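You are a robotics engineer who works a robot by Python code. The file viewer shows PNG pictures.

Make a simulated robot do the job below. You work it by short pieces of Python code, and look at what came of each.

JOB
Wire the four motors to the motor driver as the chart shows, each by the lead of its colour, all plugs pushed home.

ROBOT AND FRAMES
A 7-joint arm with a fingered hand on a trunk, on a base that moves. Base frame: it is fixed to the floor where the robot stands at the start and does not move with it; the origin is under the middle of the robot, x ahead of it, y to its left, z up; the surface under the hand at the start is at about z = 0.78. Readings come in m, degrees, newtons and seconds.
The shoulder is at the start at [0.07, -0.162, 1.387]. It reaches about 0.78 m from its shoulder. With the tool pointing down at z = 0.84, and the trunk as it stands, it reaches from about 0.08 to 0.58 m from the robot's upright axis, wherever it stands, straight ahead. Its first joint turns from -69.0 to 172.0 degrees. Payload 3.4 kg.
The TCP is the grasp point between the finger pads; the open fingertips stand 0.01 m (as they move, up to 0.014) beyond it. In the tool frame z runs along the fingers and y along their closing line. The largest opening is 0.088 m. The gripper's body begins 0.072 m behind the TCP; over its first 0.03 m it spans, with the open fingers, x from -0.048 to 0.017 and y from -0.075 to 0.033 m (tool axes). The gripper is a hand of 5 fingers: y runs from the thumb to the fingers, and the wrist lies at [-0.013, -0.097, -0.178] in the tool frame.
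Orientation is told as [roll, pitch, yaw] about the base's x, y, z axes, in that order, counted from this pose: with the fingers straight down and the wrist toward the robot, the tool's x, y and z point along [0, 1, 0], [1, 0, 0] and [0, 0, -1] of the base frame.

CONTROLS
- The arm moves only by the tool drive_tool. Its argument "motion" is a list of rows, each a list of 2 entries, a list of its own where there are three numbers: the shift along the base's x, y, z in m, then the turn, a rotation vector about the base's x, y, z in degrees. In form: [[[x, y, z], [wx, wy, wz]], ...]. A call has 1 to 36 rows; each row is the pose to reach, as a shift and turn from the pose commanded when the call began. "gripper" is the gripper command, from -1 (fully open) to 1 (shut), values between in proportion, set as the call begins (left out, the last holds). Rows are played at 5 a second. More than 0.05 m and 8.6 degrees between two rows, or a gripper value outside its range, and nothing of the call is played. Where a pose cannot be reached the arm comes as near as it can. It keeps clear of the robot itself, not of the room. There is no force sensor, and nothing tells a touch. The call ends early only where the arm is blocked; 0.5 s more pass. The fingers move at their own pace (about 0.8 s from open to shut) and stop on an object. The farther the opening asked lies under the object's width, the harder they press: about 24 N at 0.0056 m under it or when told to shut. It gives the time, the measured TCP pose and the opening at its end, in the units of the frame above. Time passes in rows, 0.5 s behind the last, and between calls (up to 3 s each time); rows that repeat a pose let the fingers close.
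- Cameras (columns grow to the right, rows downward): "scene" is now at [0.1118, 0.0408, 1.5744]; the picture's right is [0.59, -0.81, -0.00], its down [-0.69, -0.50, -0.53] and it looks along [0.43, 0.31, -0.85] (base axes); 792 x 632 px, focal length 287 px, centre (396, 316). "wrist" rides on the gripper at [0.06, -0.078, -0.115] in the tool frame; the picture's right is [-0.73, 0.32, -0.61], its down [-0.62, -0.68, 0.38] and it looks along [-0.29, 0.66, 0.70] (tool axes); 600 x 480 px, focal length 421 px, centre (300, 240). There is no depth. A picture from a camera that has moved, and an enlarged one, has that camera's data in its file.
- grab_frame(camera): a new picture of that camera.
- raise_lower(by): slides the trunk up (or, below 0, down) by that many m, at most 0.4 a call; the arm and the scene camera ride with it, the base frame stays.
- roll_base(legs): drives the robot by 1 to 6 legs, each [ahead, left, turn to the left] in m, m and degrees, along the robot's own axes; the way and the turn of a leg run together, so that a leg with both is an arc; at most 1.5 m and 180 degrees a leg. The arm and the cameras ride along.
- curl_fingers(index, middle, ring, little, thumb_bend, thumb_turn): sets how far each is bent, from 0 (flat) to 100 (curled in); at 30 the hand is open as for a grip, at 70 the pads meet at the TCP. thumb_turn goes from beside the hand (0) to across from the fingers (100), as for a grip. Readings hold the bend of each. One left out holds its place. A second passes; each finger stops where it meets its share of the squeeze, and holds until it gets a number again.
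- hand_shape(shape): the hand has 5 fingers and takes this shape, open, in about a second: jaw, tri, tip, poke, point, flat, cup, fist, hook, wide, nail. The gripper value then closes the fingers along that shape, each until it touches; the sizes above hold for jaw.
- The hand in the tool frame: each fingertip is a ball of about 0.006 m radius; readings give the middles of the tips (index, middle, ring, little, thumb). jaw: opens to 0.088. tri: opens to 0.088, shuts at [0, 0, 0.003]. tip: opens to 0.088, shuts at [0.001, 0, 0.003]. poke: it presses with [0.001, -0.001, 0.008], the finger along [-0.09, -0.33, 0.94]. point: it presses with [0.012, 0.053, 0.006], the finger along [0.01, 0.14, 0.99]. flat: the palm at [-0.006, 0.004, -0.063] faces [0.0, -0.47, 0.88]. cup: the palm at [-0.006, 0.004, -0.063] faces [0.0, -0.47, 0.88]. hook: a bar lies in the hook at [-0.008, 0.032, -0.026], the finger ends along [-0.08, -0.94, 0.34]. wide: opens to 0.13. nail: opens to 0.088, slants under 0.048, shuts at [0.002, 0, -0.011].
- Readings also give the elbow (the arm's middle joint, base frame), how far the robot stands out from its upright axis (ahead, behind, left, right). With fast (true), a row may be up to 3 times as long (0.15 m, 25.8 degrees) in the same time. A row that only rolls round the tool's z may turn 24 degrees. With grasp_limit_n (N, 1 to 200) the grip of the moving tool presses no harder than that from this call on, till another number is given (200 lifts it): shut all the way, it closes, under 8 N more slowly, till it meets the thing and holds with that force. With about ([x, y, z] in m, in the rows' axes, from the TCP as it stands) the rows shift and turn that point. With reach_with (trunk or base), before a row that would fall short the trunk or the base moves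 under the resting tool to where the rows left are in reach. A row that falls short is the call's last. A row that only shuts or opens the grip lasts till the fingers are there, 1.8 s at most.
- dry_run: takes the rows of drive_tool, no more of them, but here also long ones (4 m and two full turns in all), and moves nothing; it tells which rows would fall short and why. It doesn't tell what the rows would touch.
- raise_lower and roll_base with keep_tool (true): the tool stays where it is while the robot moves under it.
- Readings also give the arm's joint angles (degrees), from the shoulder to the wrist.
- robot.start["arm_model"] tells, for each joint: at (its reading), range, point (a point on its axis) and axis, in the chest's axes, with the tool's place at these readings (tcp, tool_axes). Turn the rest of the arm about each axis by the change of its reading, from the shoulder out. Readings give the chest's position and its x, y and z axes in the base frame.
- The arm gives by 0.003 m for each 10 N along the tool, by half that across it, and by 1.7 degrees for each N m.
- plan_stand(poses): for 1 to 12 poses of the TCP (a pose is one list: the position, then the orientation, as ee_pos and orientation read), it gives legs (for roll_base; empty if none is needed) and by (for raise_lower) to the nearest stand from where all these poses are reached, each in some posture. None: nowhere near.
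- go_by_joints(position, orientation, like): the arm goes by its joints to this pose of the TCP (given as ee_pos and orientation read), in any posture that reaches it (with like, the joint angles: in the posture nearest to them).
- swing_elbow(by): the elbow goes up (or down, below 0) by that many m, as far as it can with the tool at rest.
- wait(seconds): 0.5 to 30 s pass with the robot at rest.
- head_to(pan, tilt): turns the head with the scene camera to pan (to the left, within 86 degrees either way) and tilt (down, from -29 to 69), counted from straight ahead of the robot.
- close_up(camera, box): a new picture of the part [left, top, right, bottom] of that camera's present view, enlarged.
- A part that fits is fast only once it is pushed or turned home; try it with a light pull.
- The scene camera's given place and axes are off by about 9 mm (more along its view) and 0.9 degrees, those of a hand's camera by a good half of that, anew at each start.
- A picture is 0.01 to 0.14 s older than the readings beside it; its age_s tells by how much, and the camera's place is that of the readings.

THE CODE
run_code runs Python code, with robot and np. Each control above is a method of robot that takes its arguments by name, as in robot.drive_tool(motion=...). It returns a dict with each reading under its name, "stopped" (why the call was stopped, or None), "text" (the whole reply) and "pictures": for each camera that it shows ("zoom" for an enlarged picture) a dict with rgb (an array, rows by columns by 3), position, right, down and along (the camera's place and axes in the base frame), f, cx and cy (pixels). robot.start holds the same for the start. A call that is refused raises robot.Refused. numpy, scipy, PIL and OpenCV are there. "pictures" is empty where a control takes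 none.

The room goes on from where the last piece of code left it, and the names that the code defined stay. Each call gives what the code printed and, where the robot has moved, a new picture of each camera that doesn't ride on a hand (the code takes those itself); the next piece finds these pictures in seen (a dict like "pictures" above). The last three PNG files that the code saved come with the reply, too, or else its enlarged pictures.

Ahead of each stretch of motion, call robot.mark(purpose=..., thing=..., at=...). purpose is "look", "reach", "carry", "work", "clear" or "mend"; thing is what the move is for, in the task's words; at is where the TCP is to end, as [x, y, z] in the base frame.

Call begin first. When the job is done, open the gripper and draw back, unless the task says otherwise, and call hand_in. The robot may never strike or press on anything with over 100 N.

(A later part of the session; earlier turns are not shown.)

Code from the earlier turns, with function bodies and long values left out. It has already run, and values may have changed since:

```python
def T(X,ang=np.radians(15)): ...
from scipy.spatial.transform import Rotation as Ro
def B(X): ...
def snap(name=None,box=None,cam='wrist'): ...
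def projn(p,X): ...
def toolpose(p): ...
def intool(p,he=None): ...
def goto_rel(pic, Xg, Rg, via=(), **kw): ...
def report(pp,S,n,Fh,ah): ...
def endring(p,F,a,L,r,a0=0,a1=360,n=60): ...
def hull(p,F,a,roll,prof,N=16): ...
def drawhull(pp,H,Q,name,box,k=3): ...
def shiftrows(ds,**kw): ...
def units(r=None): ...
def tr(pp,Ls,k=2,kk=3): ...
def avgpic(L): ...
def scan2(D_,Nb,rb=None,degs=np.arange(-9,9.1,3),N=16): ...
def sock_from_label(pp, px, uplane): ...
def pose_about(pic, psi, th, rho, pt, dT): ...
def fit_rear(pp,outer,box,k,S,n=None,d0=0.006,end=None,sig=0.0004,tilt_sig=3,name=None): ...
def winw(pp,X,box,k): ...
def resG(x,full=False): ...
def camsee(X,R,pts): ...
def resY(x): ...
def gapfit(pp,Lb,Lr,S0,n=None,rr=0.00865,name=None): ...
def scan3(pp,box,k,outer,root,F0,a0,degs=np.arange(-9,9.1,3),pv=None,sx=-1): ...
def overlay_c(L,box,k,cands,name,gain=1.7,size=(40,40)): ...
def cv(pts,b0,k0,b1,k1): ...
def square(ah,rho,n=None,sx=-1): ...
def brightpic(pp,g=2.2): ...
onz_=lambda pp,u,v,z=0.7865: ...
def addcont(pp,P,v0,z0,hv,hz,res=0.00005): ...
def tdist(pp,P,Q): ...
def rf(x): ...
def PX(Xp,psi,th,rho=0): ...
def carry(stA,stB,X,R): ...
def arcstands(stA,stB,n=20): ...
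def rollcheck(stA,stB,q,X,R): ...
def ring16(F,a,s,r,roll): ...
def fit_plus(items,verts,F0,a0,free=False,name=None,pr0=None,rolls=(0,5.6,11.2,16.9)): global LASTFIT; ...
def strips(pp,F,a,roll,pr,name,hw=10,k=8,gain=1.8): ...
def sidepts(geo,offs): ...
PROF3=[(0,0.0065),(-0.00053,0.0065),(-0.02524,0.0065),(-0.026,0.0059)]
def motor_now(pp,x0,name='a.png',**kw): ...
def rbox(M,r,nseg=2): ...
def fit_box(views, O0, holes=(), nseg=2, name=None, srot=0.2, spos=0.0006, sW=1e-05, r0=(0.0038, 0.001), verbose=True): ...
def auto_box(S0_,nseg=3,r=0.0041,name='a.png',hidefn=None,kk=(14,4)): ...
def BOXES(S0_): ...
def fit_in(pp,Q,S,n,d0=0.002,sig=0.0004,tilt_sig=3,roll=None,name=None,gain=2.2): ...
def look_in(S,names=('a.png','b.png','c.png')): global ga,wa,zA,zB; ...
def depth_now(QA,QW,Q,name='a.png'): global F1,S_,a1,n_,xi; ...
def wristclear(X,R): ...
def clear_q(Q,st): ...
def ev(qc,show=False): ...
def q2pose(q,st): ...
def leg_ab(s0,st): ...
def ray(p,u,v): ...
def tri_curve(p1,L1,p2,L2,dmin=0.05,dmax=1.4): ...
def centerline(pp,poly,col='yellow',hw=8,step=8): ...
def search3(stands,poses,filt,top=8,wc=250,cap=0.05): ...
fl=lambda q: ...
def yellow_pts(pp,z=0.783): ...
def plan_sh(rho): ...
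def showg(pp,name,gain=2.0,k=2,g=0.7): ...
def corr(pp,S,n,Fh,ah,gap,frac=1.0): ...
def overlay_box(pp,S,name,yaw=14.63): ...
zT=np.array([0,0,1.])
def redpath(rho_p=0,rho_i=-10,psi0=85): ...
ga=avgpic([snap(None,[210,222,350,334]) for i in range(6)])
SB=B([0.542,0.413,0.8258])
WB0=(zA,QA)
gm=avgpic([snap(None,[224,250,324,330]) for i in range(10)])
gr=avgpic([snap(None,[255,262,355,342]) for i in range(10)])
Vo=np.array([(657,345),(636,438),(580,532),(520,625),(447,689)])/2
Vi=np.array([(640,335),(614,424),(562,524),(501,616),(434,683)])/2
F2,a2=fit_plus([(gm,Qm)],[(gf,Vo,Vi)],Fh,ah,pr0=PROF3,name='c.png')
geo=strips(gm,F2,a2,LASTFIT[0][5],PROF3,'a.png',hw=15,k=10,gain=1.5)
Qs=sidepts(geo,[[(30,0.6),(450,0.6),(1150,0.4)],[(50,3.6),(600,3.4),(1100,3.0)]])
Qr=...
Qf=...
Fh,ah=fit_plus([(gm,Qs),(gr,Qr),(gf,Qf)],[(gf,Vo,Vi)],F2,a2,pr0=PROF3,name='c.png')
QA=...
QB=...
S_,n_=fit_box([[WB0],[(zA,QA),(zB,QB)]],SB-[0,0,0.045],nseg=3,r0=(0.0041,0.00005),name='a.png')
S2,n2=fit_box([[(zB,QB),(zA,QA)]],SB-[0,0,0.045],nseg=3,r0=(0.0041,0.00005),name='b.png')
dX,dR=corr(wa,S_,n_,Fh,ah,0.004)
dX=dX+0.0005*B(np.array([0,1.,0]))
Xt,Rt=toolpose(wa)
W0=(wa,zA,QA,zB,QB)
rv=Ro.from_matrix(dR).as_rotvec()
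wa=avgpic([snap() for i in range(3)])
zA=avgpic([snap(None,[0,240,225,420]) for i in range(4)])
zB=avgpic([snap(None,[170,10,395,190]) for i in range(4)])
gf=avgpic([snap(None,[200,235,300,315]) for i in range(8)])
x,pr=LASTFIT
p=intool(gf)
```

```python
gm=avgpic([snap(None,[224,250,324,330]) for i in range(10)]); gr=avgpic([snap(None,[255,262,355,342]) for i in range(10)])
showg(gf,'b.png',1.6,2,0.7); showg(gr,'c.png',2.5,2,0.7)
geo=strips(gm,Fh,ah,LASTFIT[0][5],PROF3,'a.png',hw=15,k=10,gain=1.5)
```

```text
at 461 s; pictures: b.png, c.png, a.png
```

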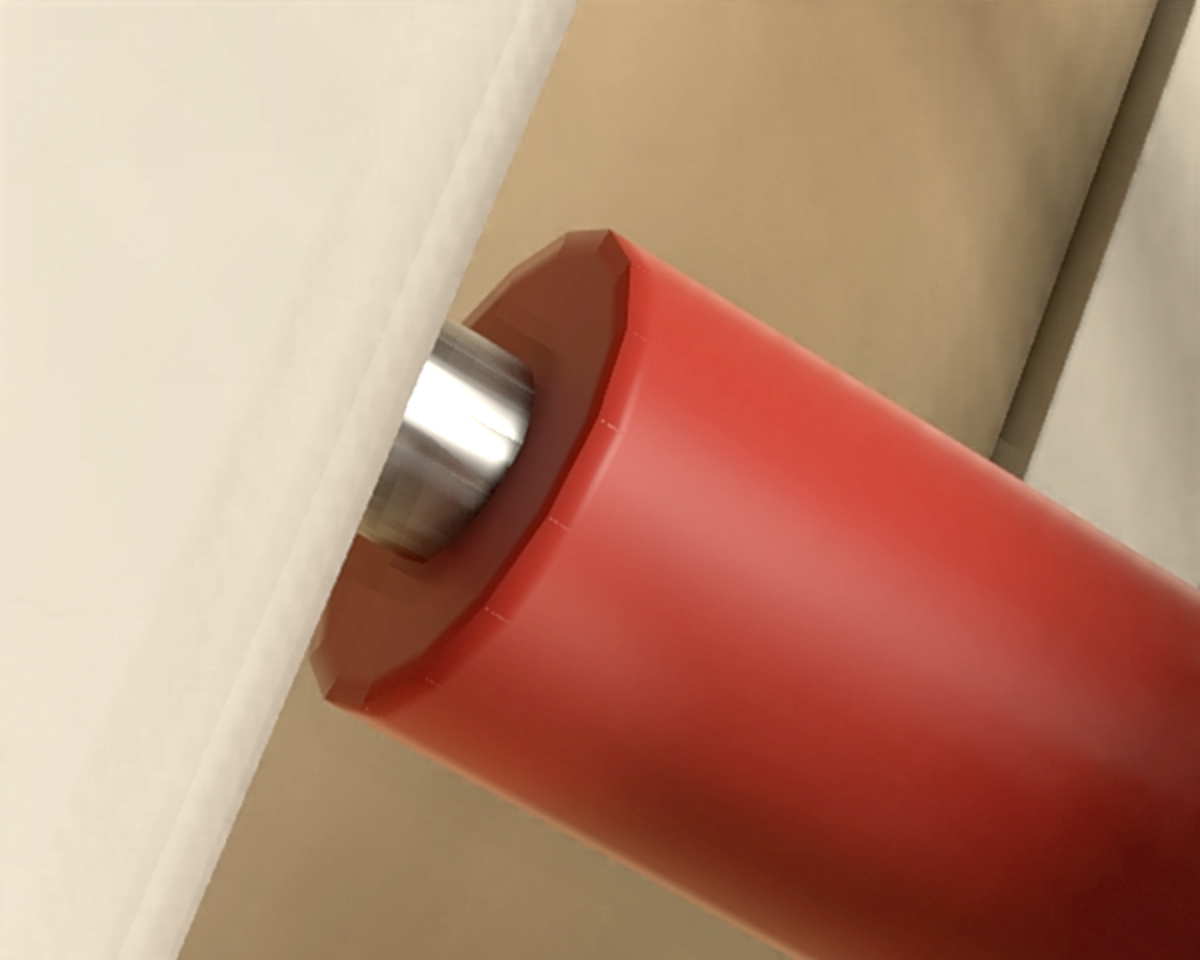

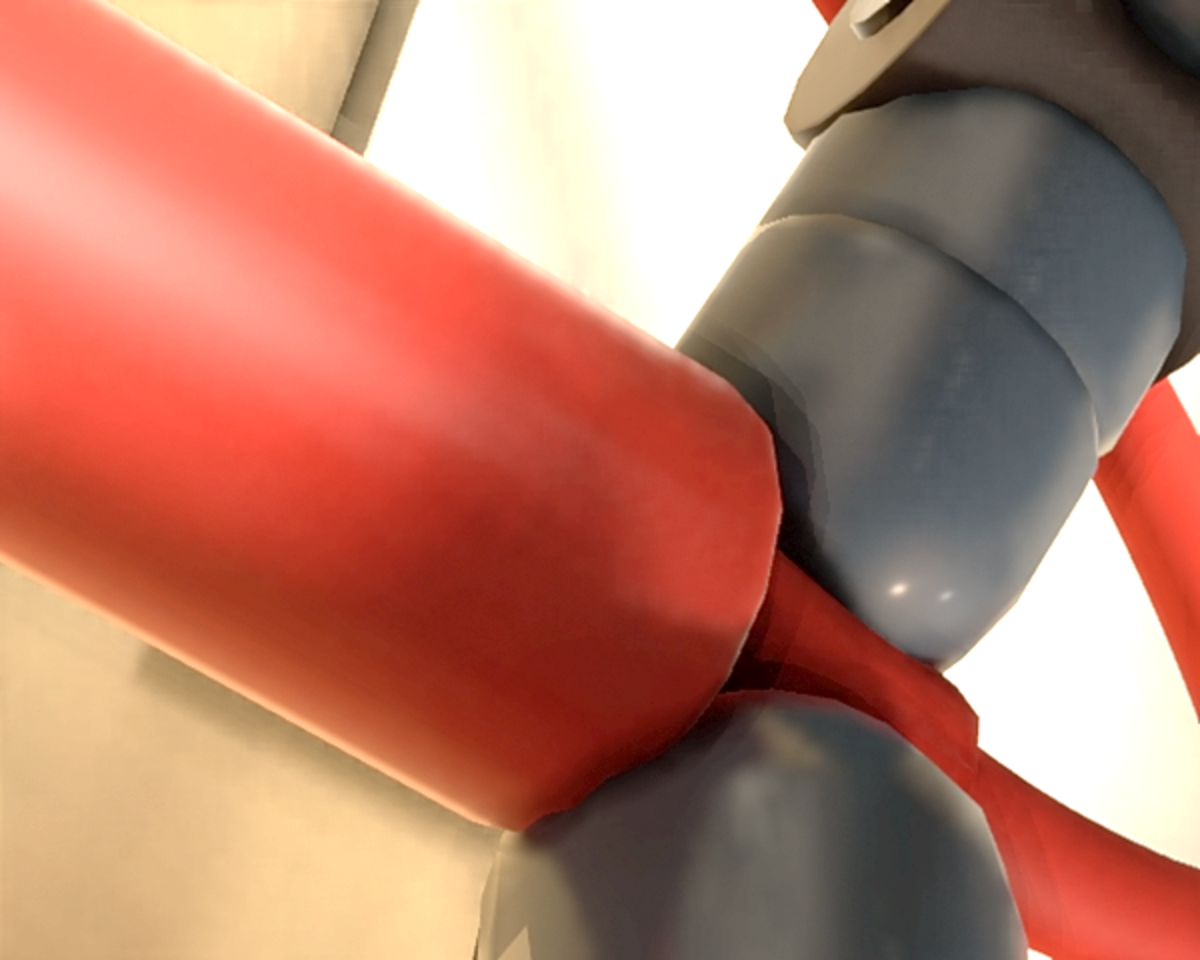

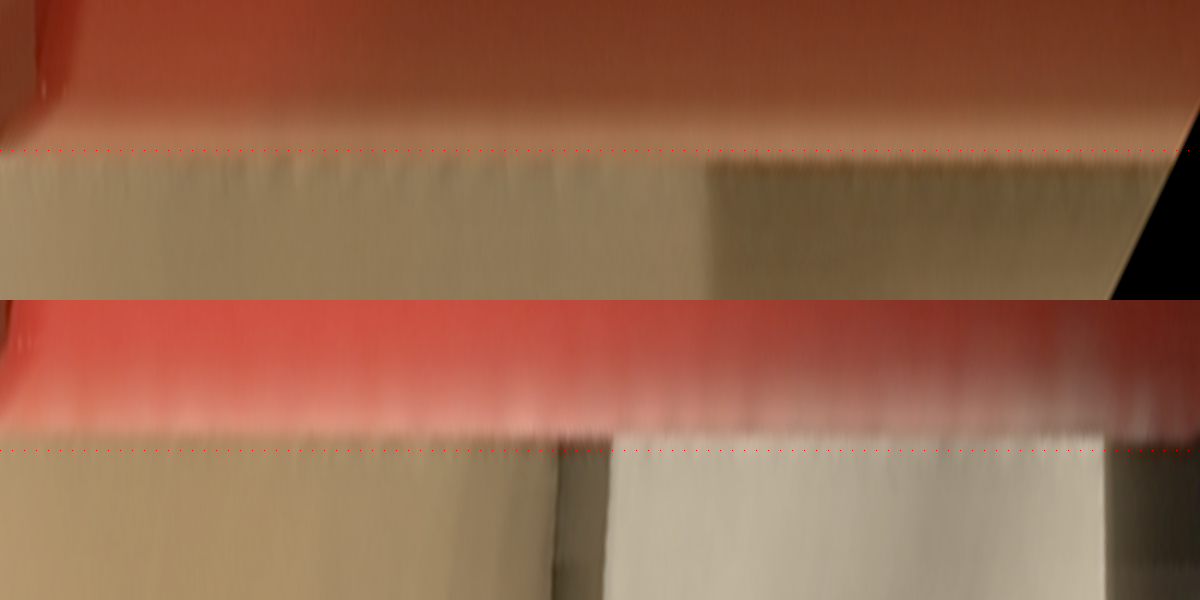

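```python
Vo=np.array([(646,342),(624,434),(568,528),(508,620),(437,686)])/2
Vi=np.array([(629,332),(602,421),(550,519),(487,609),(422,678),(611,230),(569,232),(328,699)])/2
Qs=sidepts(geo,[[(50,0.8),(600,1.0),(1100,1.3)],[(30,-1.6),(580,-1.3),(1150,-0.9)]])
Qr=tr(gr,[[(734,387),(765,422)],[(772,438),(780,503)],[(779,523),(770,583)],[(762,603),(734,668)],[(724,686),(696,722)]],k=2,kk=3)
Qf=tr(gf,[[(466,318),(505,277)],[(515,268),(562,237)],[(574,232),(605,230)],[(313,665),(325,695)]],k=2,kk=2)
Fh,ah=fit_plus([(gm,Qs),(gr,Qr),(gf,Qf)],[(gf,Vo,Vi)],Fh,ah,pr0=PROF3,name='c.png')
QA=tr(zA,[[(205,604),(445,698)],[(458,702),(495,705)],[(1000,704),(1036,655)],[(1046,635),(1196,275)]])
QB=tr(zB,[[(405,289),(642,488)],[(652,497),(668,522)],[(673,532),(677,552)],[(677,562),(674,585)],[(667,608),(552,885)]])
S_,n_=fit_box([[(W0[1],W0[2]),(W0[3],W0[4])],[(zA,QA),(zB,QB)]],SB-[0,0,0.045],nseg=3,r0=(0.0041,0.00005),name='a.png')
report(wa,S_,n_,Fh,ah)
```

```text
cost 8.1 F [ 34.3  -9.  -11.5] yaw/pitch [-9.9 -1.3] tip [ 43.1 -10.6 -11.7] pinch [  3.7  -3.7 -10.8] []
cost 4.5 socket [0.5426 0.413  0.8263] yaw 14.65 r 4.10 dims [-0.  0.  0.] cam turn [ 0.01  0.07 -0.01] [array([-0.2, -0.2,  0.4])]
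pin tip vs socket mm: along -4.4 left -0.7 up -0.1 | axis yaw -0.6 pitch -0.5
at 461 s; pictures: c.png, a.png
```

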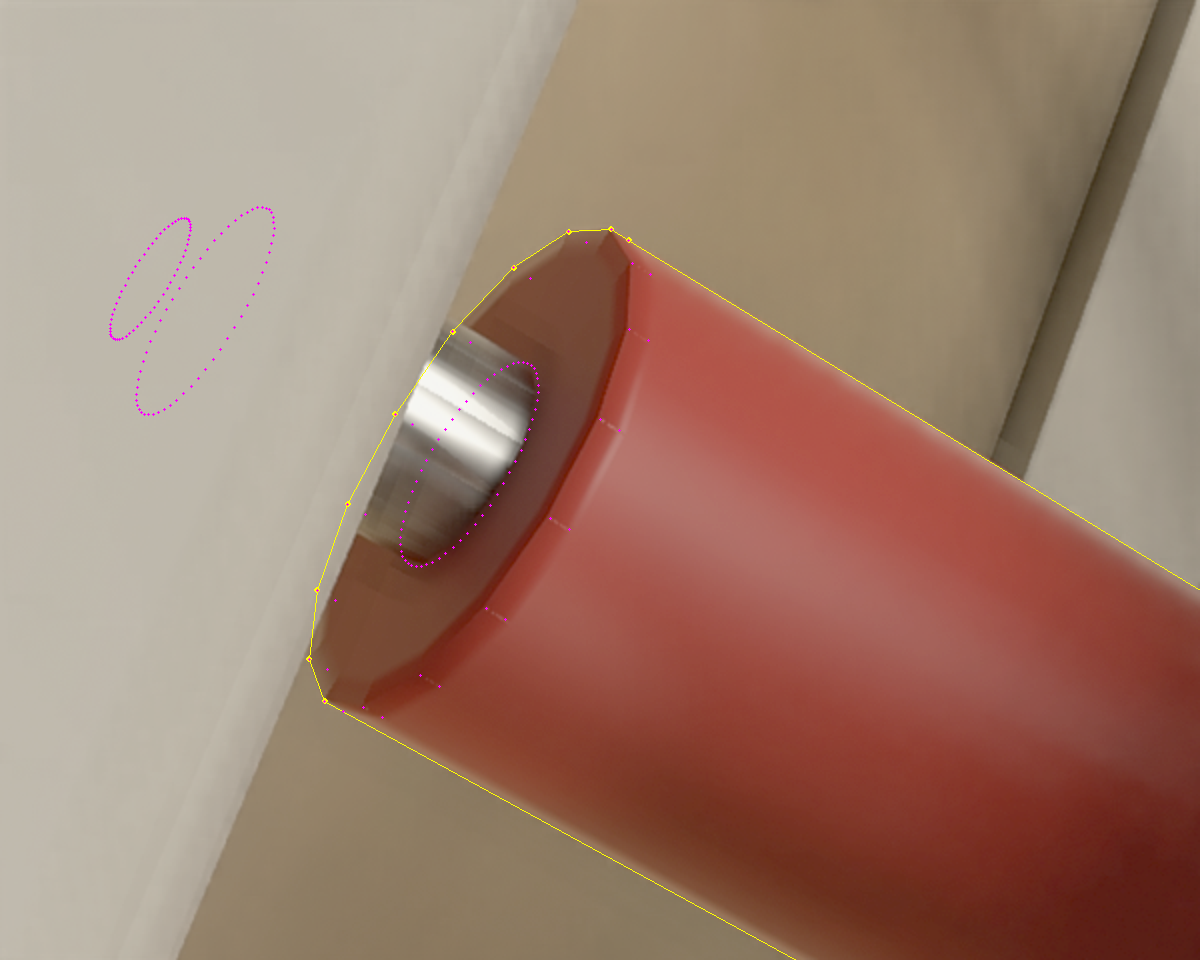

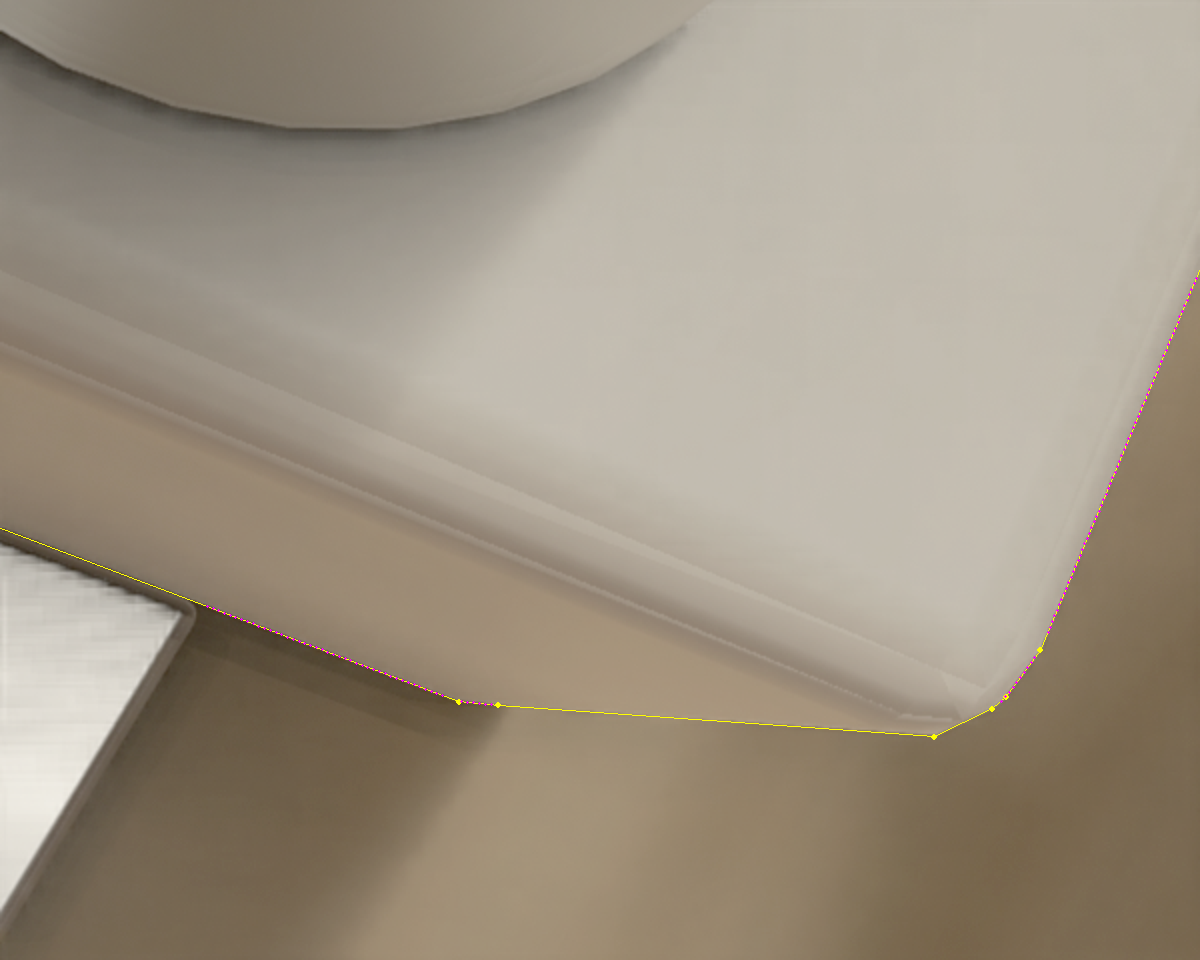

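```python
REF=np.array(robot.grab_frame(camera='scene')['pictures']['scene']['position'])
nT=T(n_); lT=np.cross([0,0,1],nT)
c_=0.00065*lT+0.0002*zT
r=shiftrows([c_+0.0015*nT,c_+0.004*nT,c_+0.0062*nT,c_+0.0083*nT])
print(units(r))
F1,a1=Fh,ah; xi=np.array([0,0,0,0,0,LASTFIT[0][5]])
def BOXES(S0_): return [[0,270,250,470],[190,25,415,205]]
look_in(S_)
```

```text
t 462.3 stopped None tcp(T) [0.5008 0.4123 0.8159] ori [-3.5, 9.4, -86.0] w 0.0008 q [18.9, 4.8, 139.1, 76.8, -1.7, -41.3, -39.4]
   elbow(T) [0.6519 0.6609 1.1388] base [0.2486, 0.9482, 19.7] chest z 1.436 bend [75.0, 99.0, 100.0, 100.0, 50.0, 100.0]
[-0.9  0.1  0. ]
tips [[2.4, 4.5, -10.7], [1.2, -10.4, -11.4]]
at 462 s; pictures: scene, b.png, a.png, c.png
```

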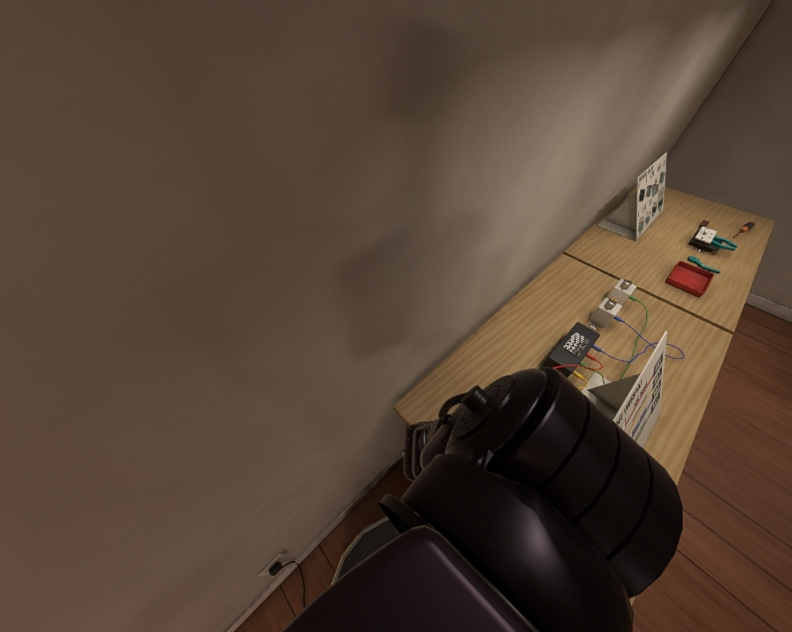

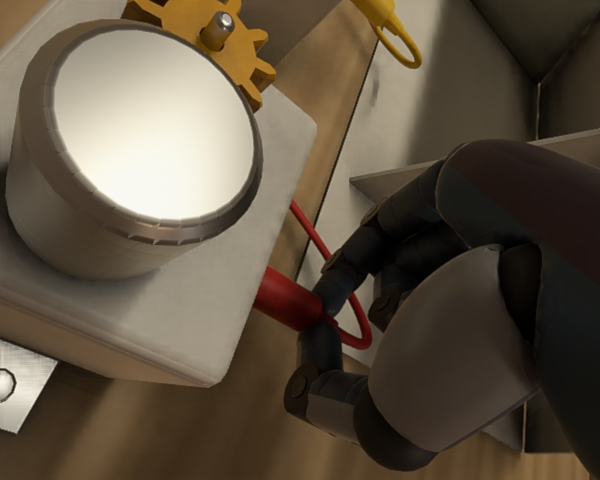

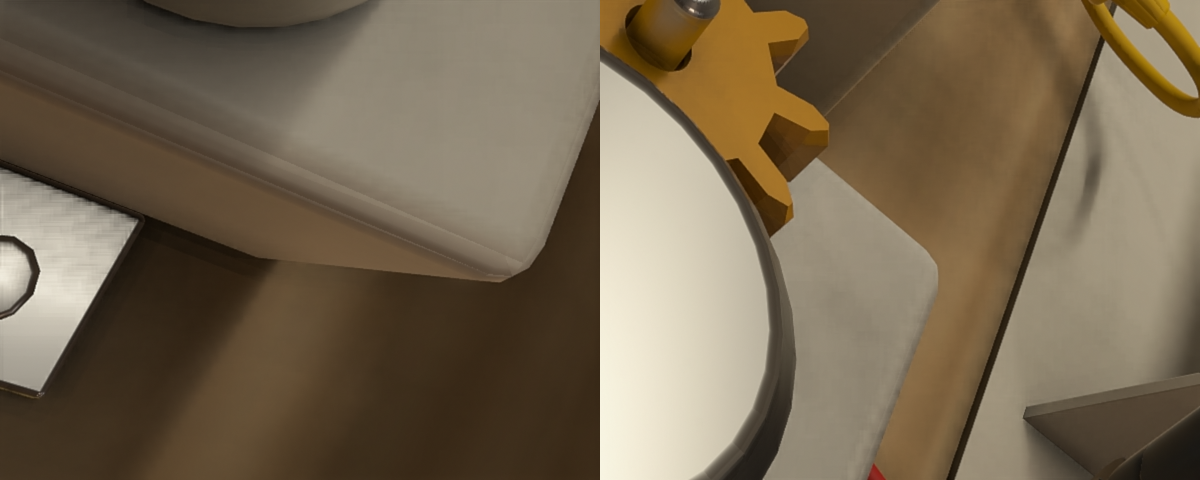

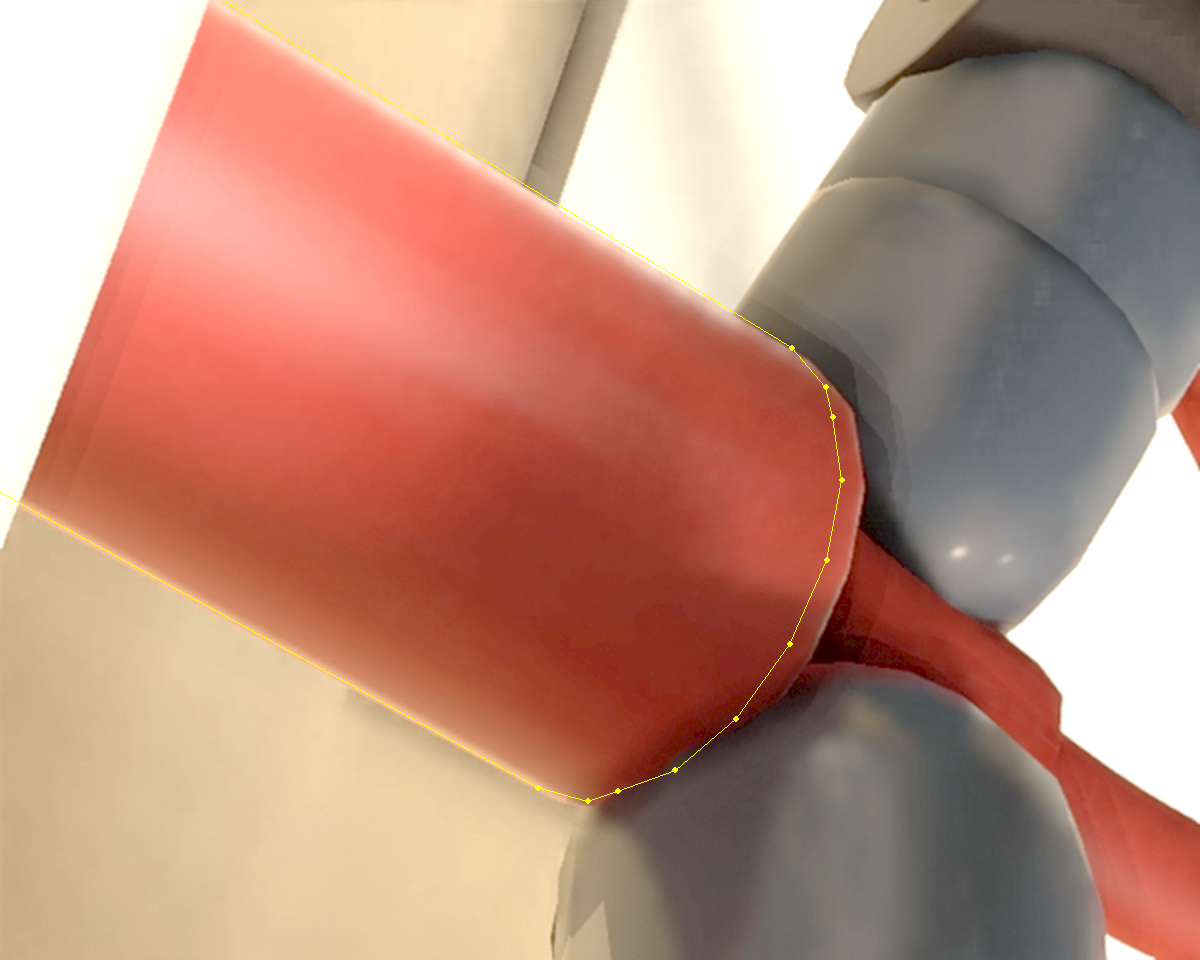

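```python
QA=tr(zA,[[(148,218),(252,256)],[(258,258),(274,259)],[(400,271),(495,281)],[(504,280),(524,270)],[(529,266),(543,246)],[(548,236),(597,108)]],k=1)
QB=tr(zB,[[(222,160),(322,245)],[(326,249),(333,260)],[(336,266),(338,276)],[(338,281),(336,292)],[(333,303),(277,458)]],k=1)
S_,n_=fit_box([[(W0[1],W0[2]),(W0[3],W0[4])],[(zA,QA),(zB,QB)]],SB-[0,0,0.045],nseg=3,r0=(0.0041,0.00005),name='a.png')
Q=tr(ga,[[(225,8),(800,356)],[(820,372),(848,404)],[(855,420),(863,485)],[(862,505),(853,560)],[(846,582),(820,642)],[(810,660),(790,690)],[(30,510),(560,800)]])
F1,a1,xi=fit_in(ga,Q,S_,n_,name='b.png')
```

```text
cost 4.8 socket [0.5427 0.4129 0.8266] yaw 14.66 r 4.09 dims [-0.  0.  0.] cam turn [-0.05  0.02 -0.03] [array([-0. , -0.3,  0.7])]
cost 9.0 depth/left/up [ 1.2 -0.1 -0. ] yaw/pitch [-0.2  0.1] rear in hand [  7.6  -3.9 -10.3] roll 11.1
at 462 s; pictures: a.png, b.png
```

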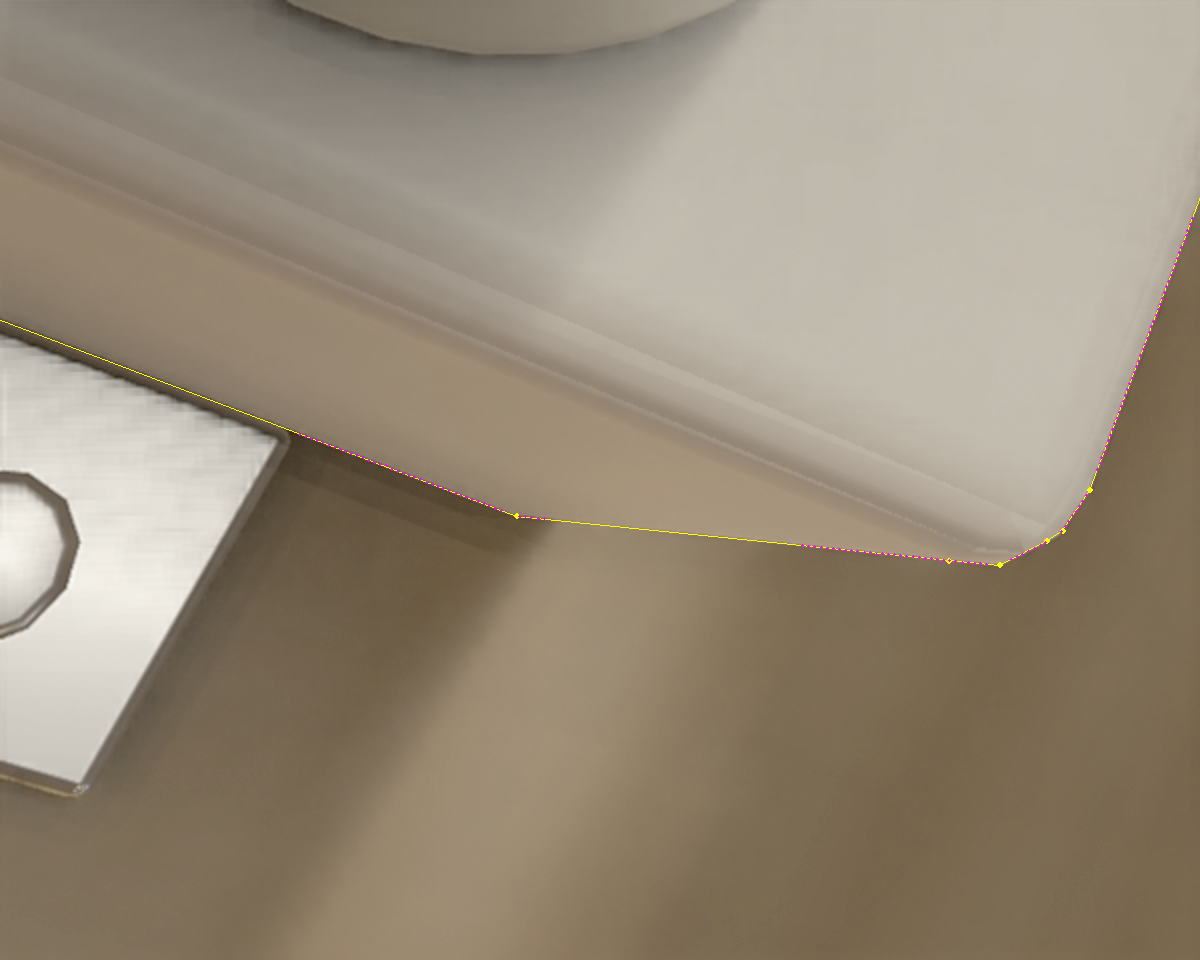

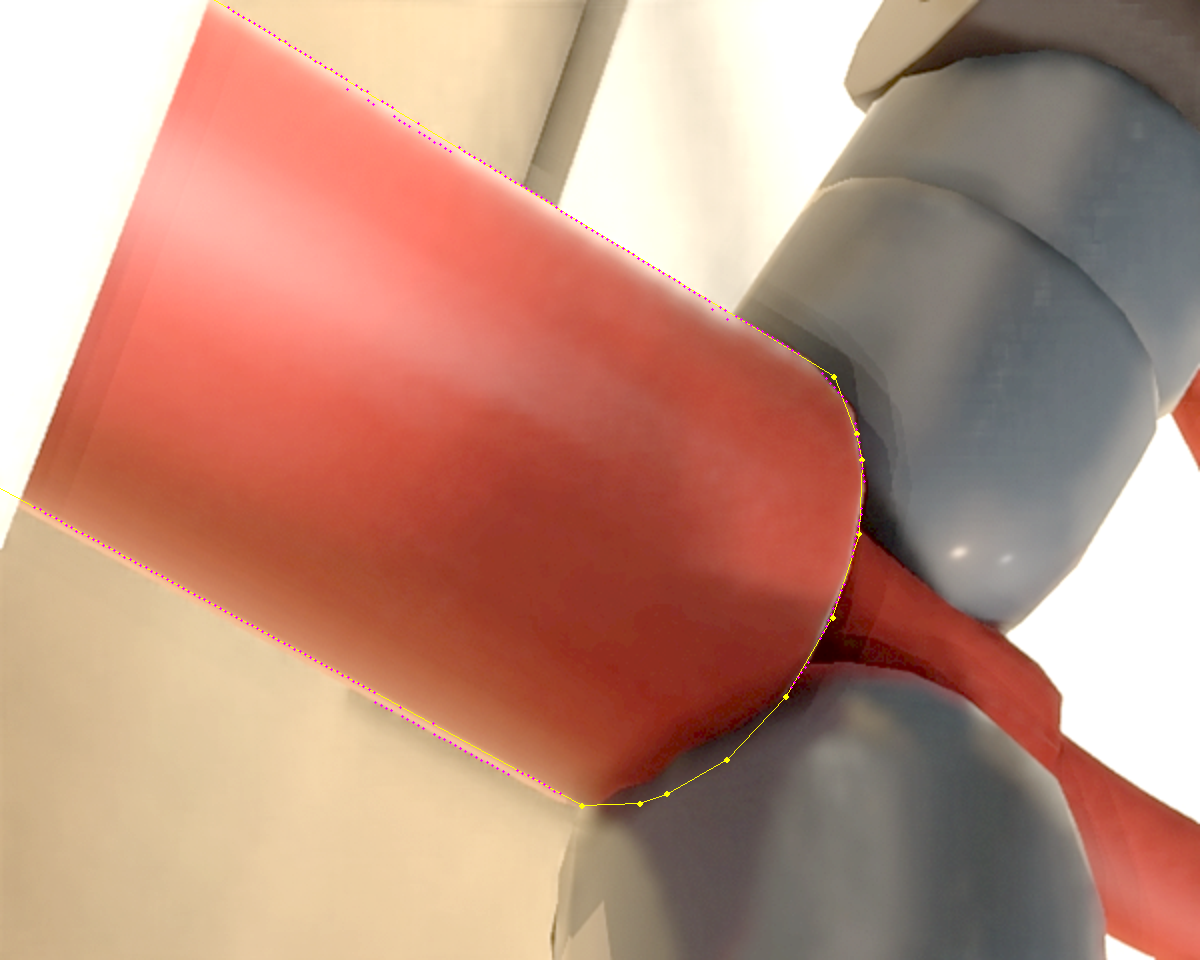

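```python
F1,a1,xi=fit_in(ga,Q,S_,n_,roll=LASTFIT[0][5])
nT=T(n_); lT=np.cross([0,0,1],nT)
r=shiftrows([0.0018*nT,0.0037*nT,0.0055*nT])
print(units(r))
look_in(S_)
```

```text
cost 9.0 depth/left/up [ 1.2 -0.1 -0.1] yaw/pitch [-0.3 -0.1] rear in hand [  7.6  -4.  -10.4] roll -5.6
t 463.1 stopped None tcp(T) [0.5045 0.4116 0.816 ] ori [-3.6, 9.4, -86.1] w 0.0007 q [19.5, 4.8, 139.0, 77.0, -2.2, -40.9, -39.1]
   elbow(T) [0.656  0.6622 1.141 ] base [0.2486, 0.9482, 19.7] chest z 1.4358 bend [75.0, 99.0, 100.0, 100.0, 50.0, 100.0]
[-1.9  0.2  0.1]
tips [[2.4, 4.5, -10.7], [0.2, -10.1, -11.3]]
at 463 s; pictures: scene, b.png, a.png, c.png
```

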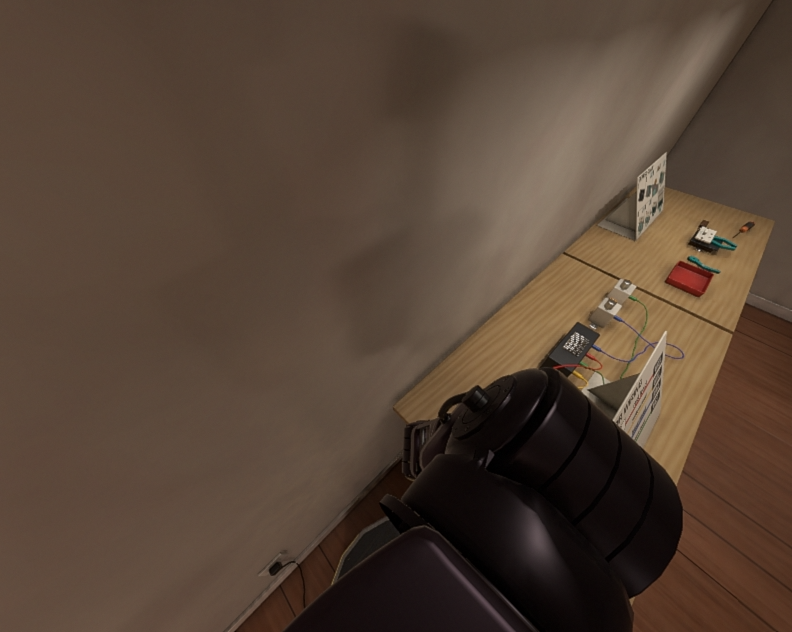

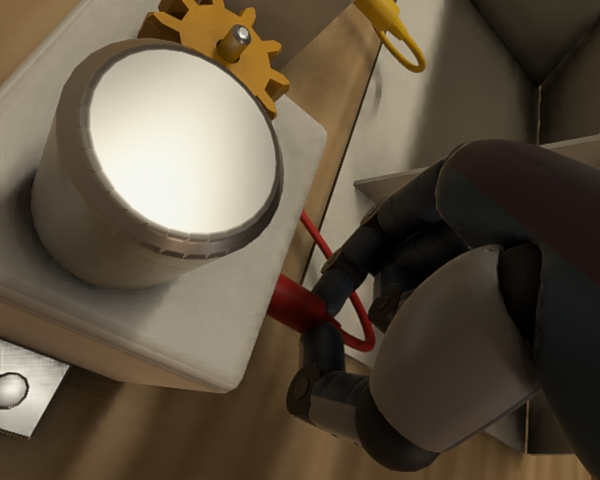

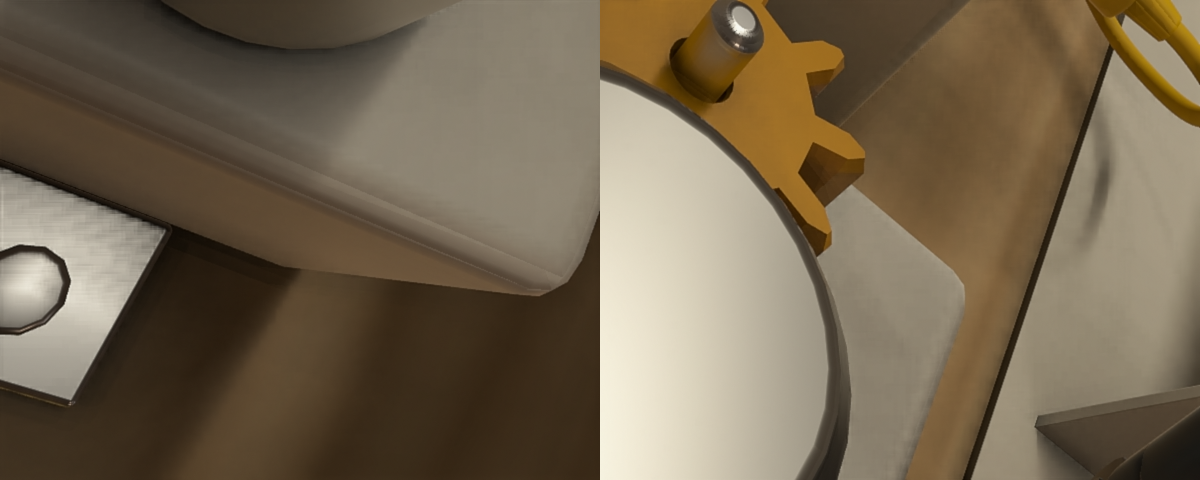

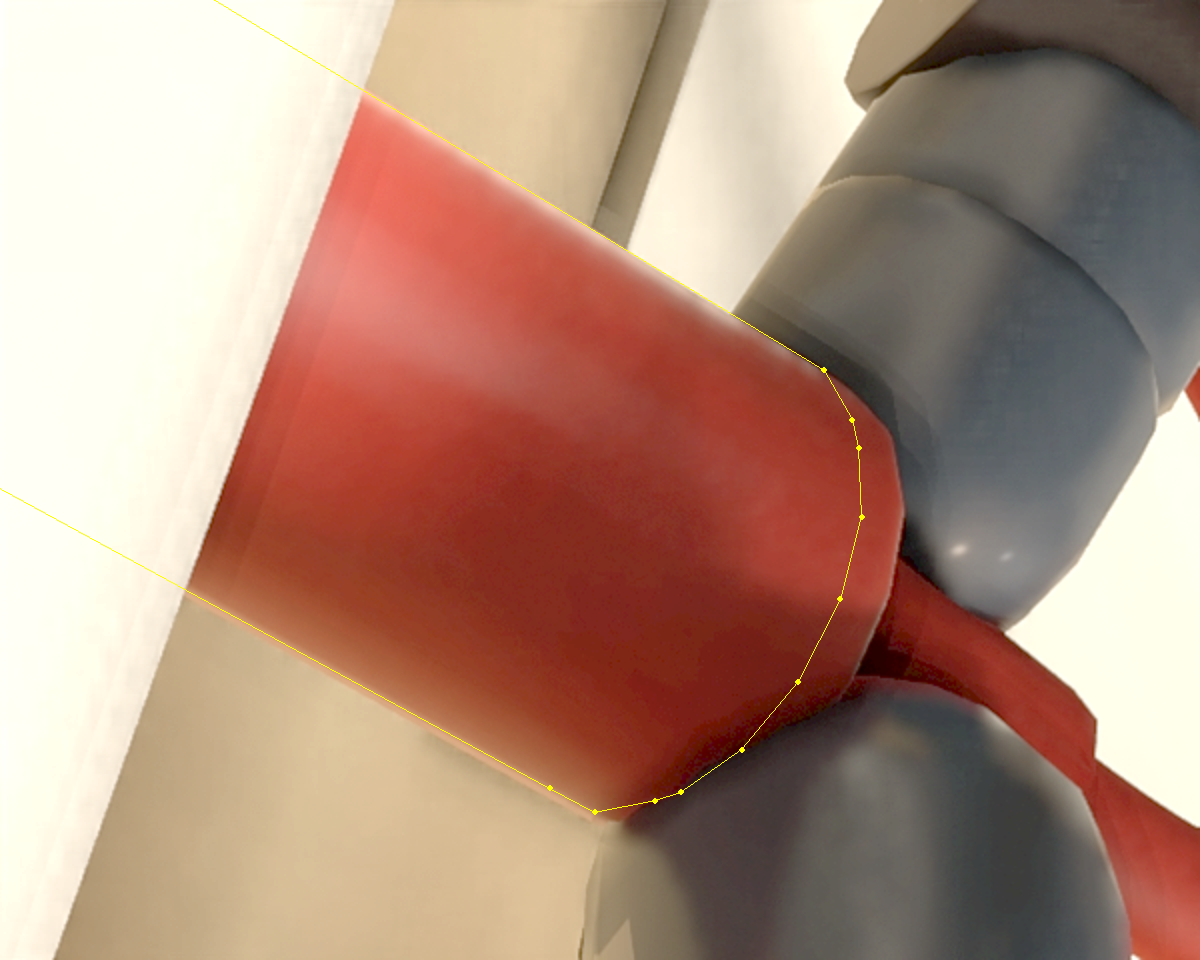

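```python
QA=tr(zA,[[(176,228),(278,264)],[(284,266),(300,268)],[(430,283),(535,296)],[(544,294),(563,284)],[(568,279),(581,260)],[(585,250),(597,216)]],k=1)
QB=tr(zB,[[(257,188),(350,266)],[(354,270),(361,280)],[(363,286),(365,296)],[(365,300),(363,312)],[(360,322),(307,474)]],k=1)
S_,n_=fit_box([[(W0[1],W0[2]),(W0[3],W0[4])],[(zA,QA),(zB,QB)]],SB-[0,0,0.045],nseg=3,r0=(0.0041,0.00005),name='a.png')
Q=np.vstack([tr(ga,[[(740,319),(840,380)],[(860,397),(886,428)],[(894,446),(902,510)],[(901,530),(893,583)],[(886,605),(860,665)]]),np.linspace([368,95],[730,313],40)/2,np.linspace([190,598],[590,820],50)/2])
F1,a1,xi=fit_in(ga,Q,S_,n_,name='b.png')
```

```text
cost 6.5 socket [0.543  0.4123 0.8264] yaw 14.66 r 4.09 dims [-0.  0. -0.] cam turn [-0.11  0.07 -0.05] [array([ 0.2, -0.9,  0.6])]
cost 2.9 depth/left/up [ 4.   0.1 -0.1] yaw/pitch [-1.4 -2.5] rear in hand [  6.8  -4.9 -11.7] roll 16.9
at 463 s; pictures: a.png, b.png
```

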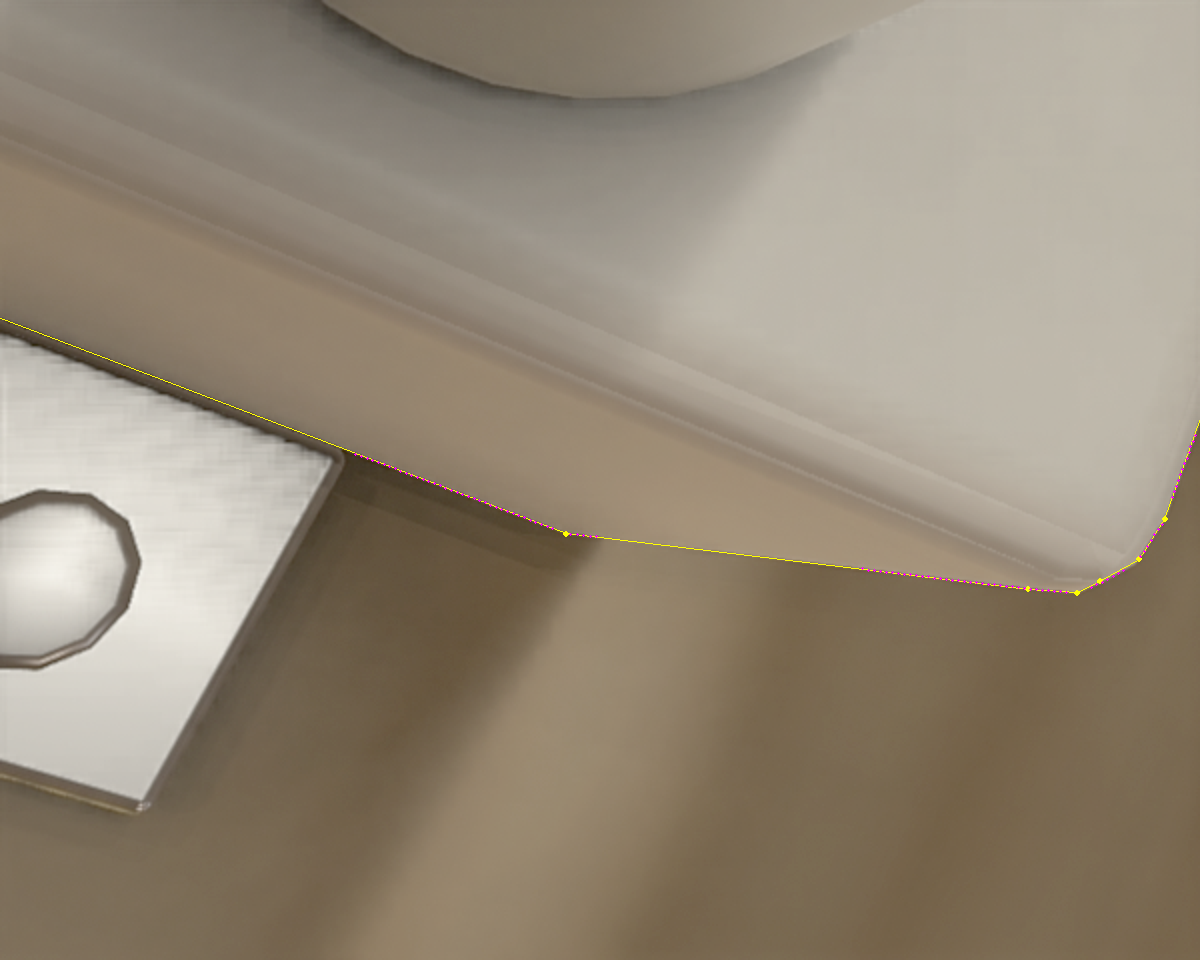

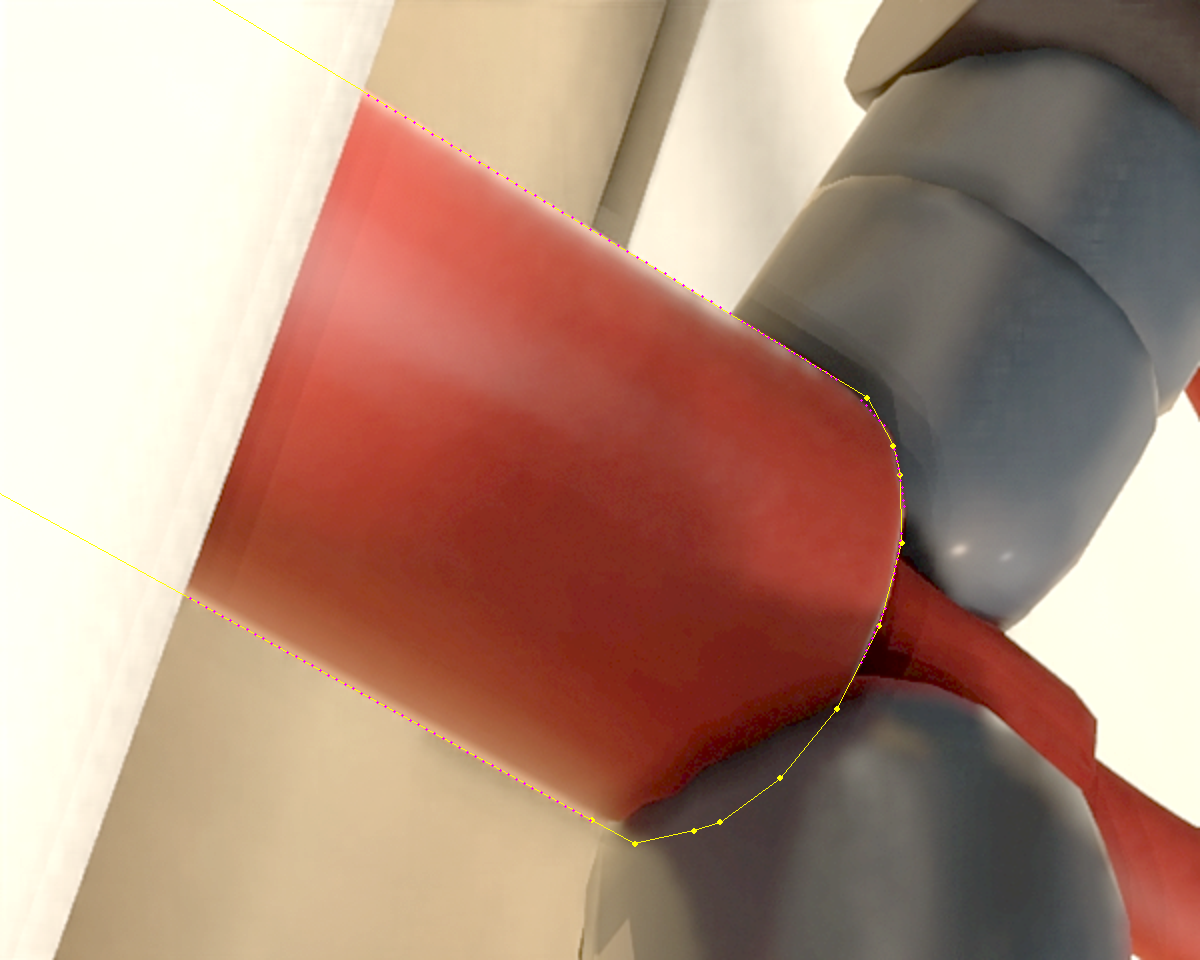

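```python
c_=-0.0003*zT
r=shiftrows([0.002*nT+c_/2,0.004*nT+c_,0.006*nT+c_,0.0082*nT+c_])
print(units(r))
def BOXES(S0_): return [[30,280,280,480],[200,35,425,215]]
look_in(S_)
```

```text
t 464.3 stopped None tcp(T) [0.5103 0.4116 0.8151] ori [-3.6, 9.4, -86.1] w 0.0007 q [20.4, 4.7, 138.8, 77.2, -3.2, -40.3, -38.6]
   elbow(T) [0.6576 0.6631 1.1413] base [0.2486, 0.9482, 19.7] chest z 1.4356 bend [75.0, 99.0, 100.0, 100.0, 50.0, 100.0]
[-3.1 -0.1  0.2]
tips [[2.8, 4.7, -10.2], [-1.5, -9.9, -11.2]]
at 464 s; pictures: scene, b.png, a.png, c.png
```

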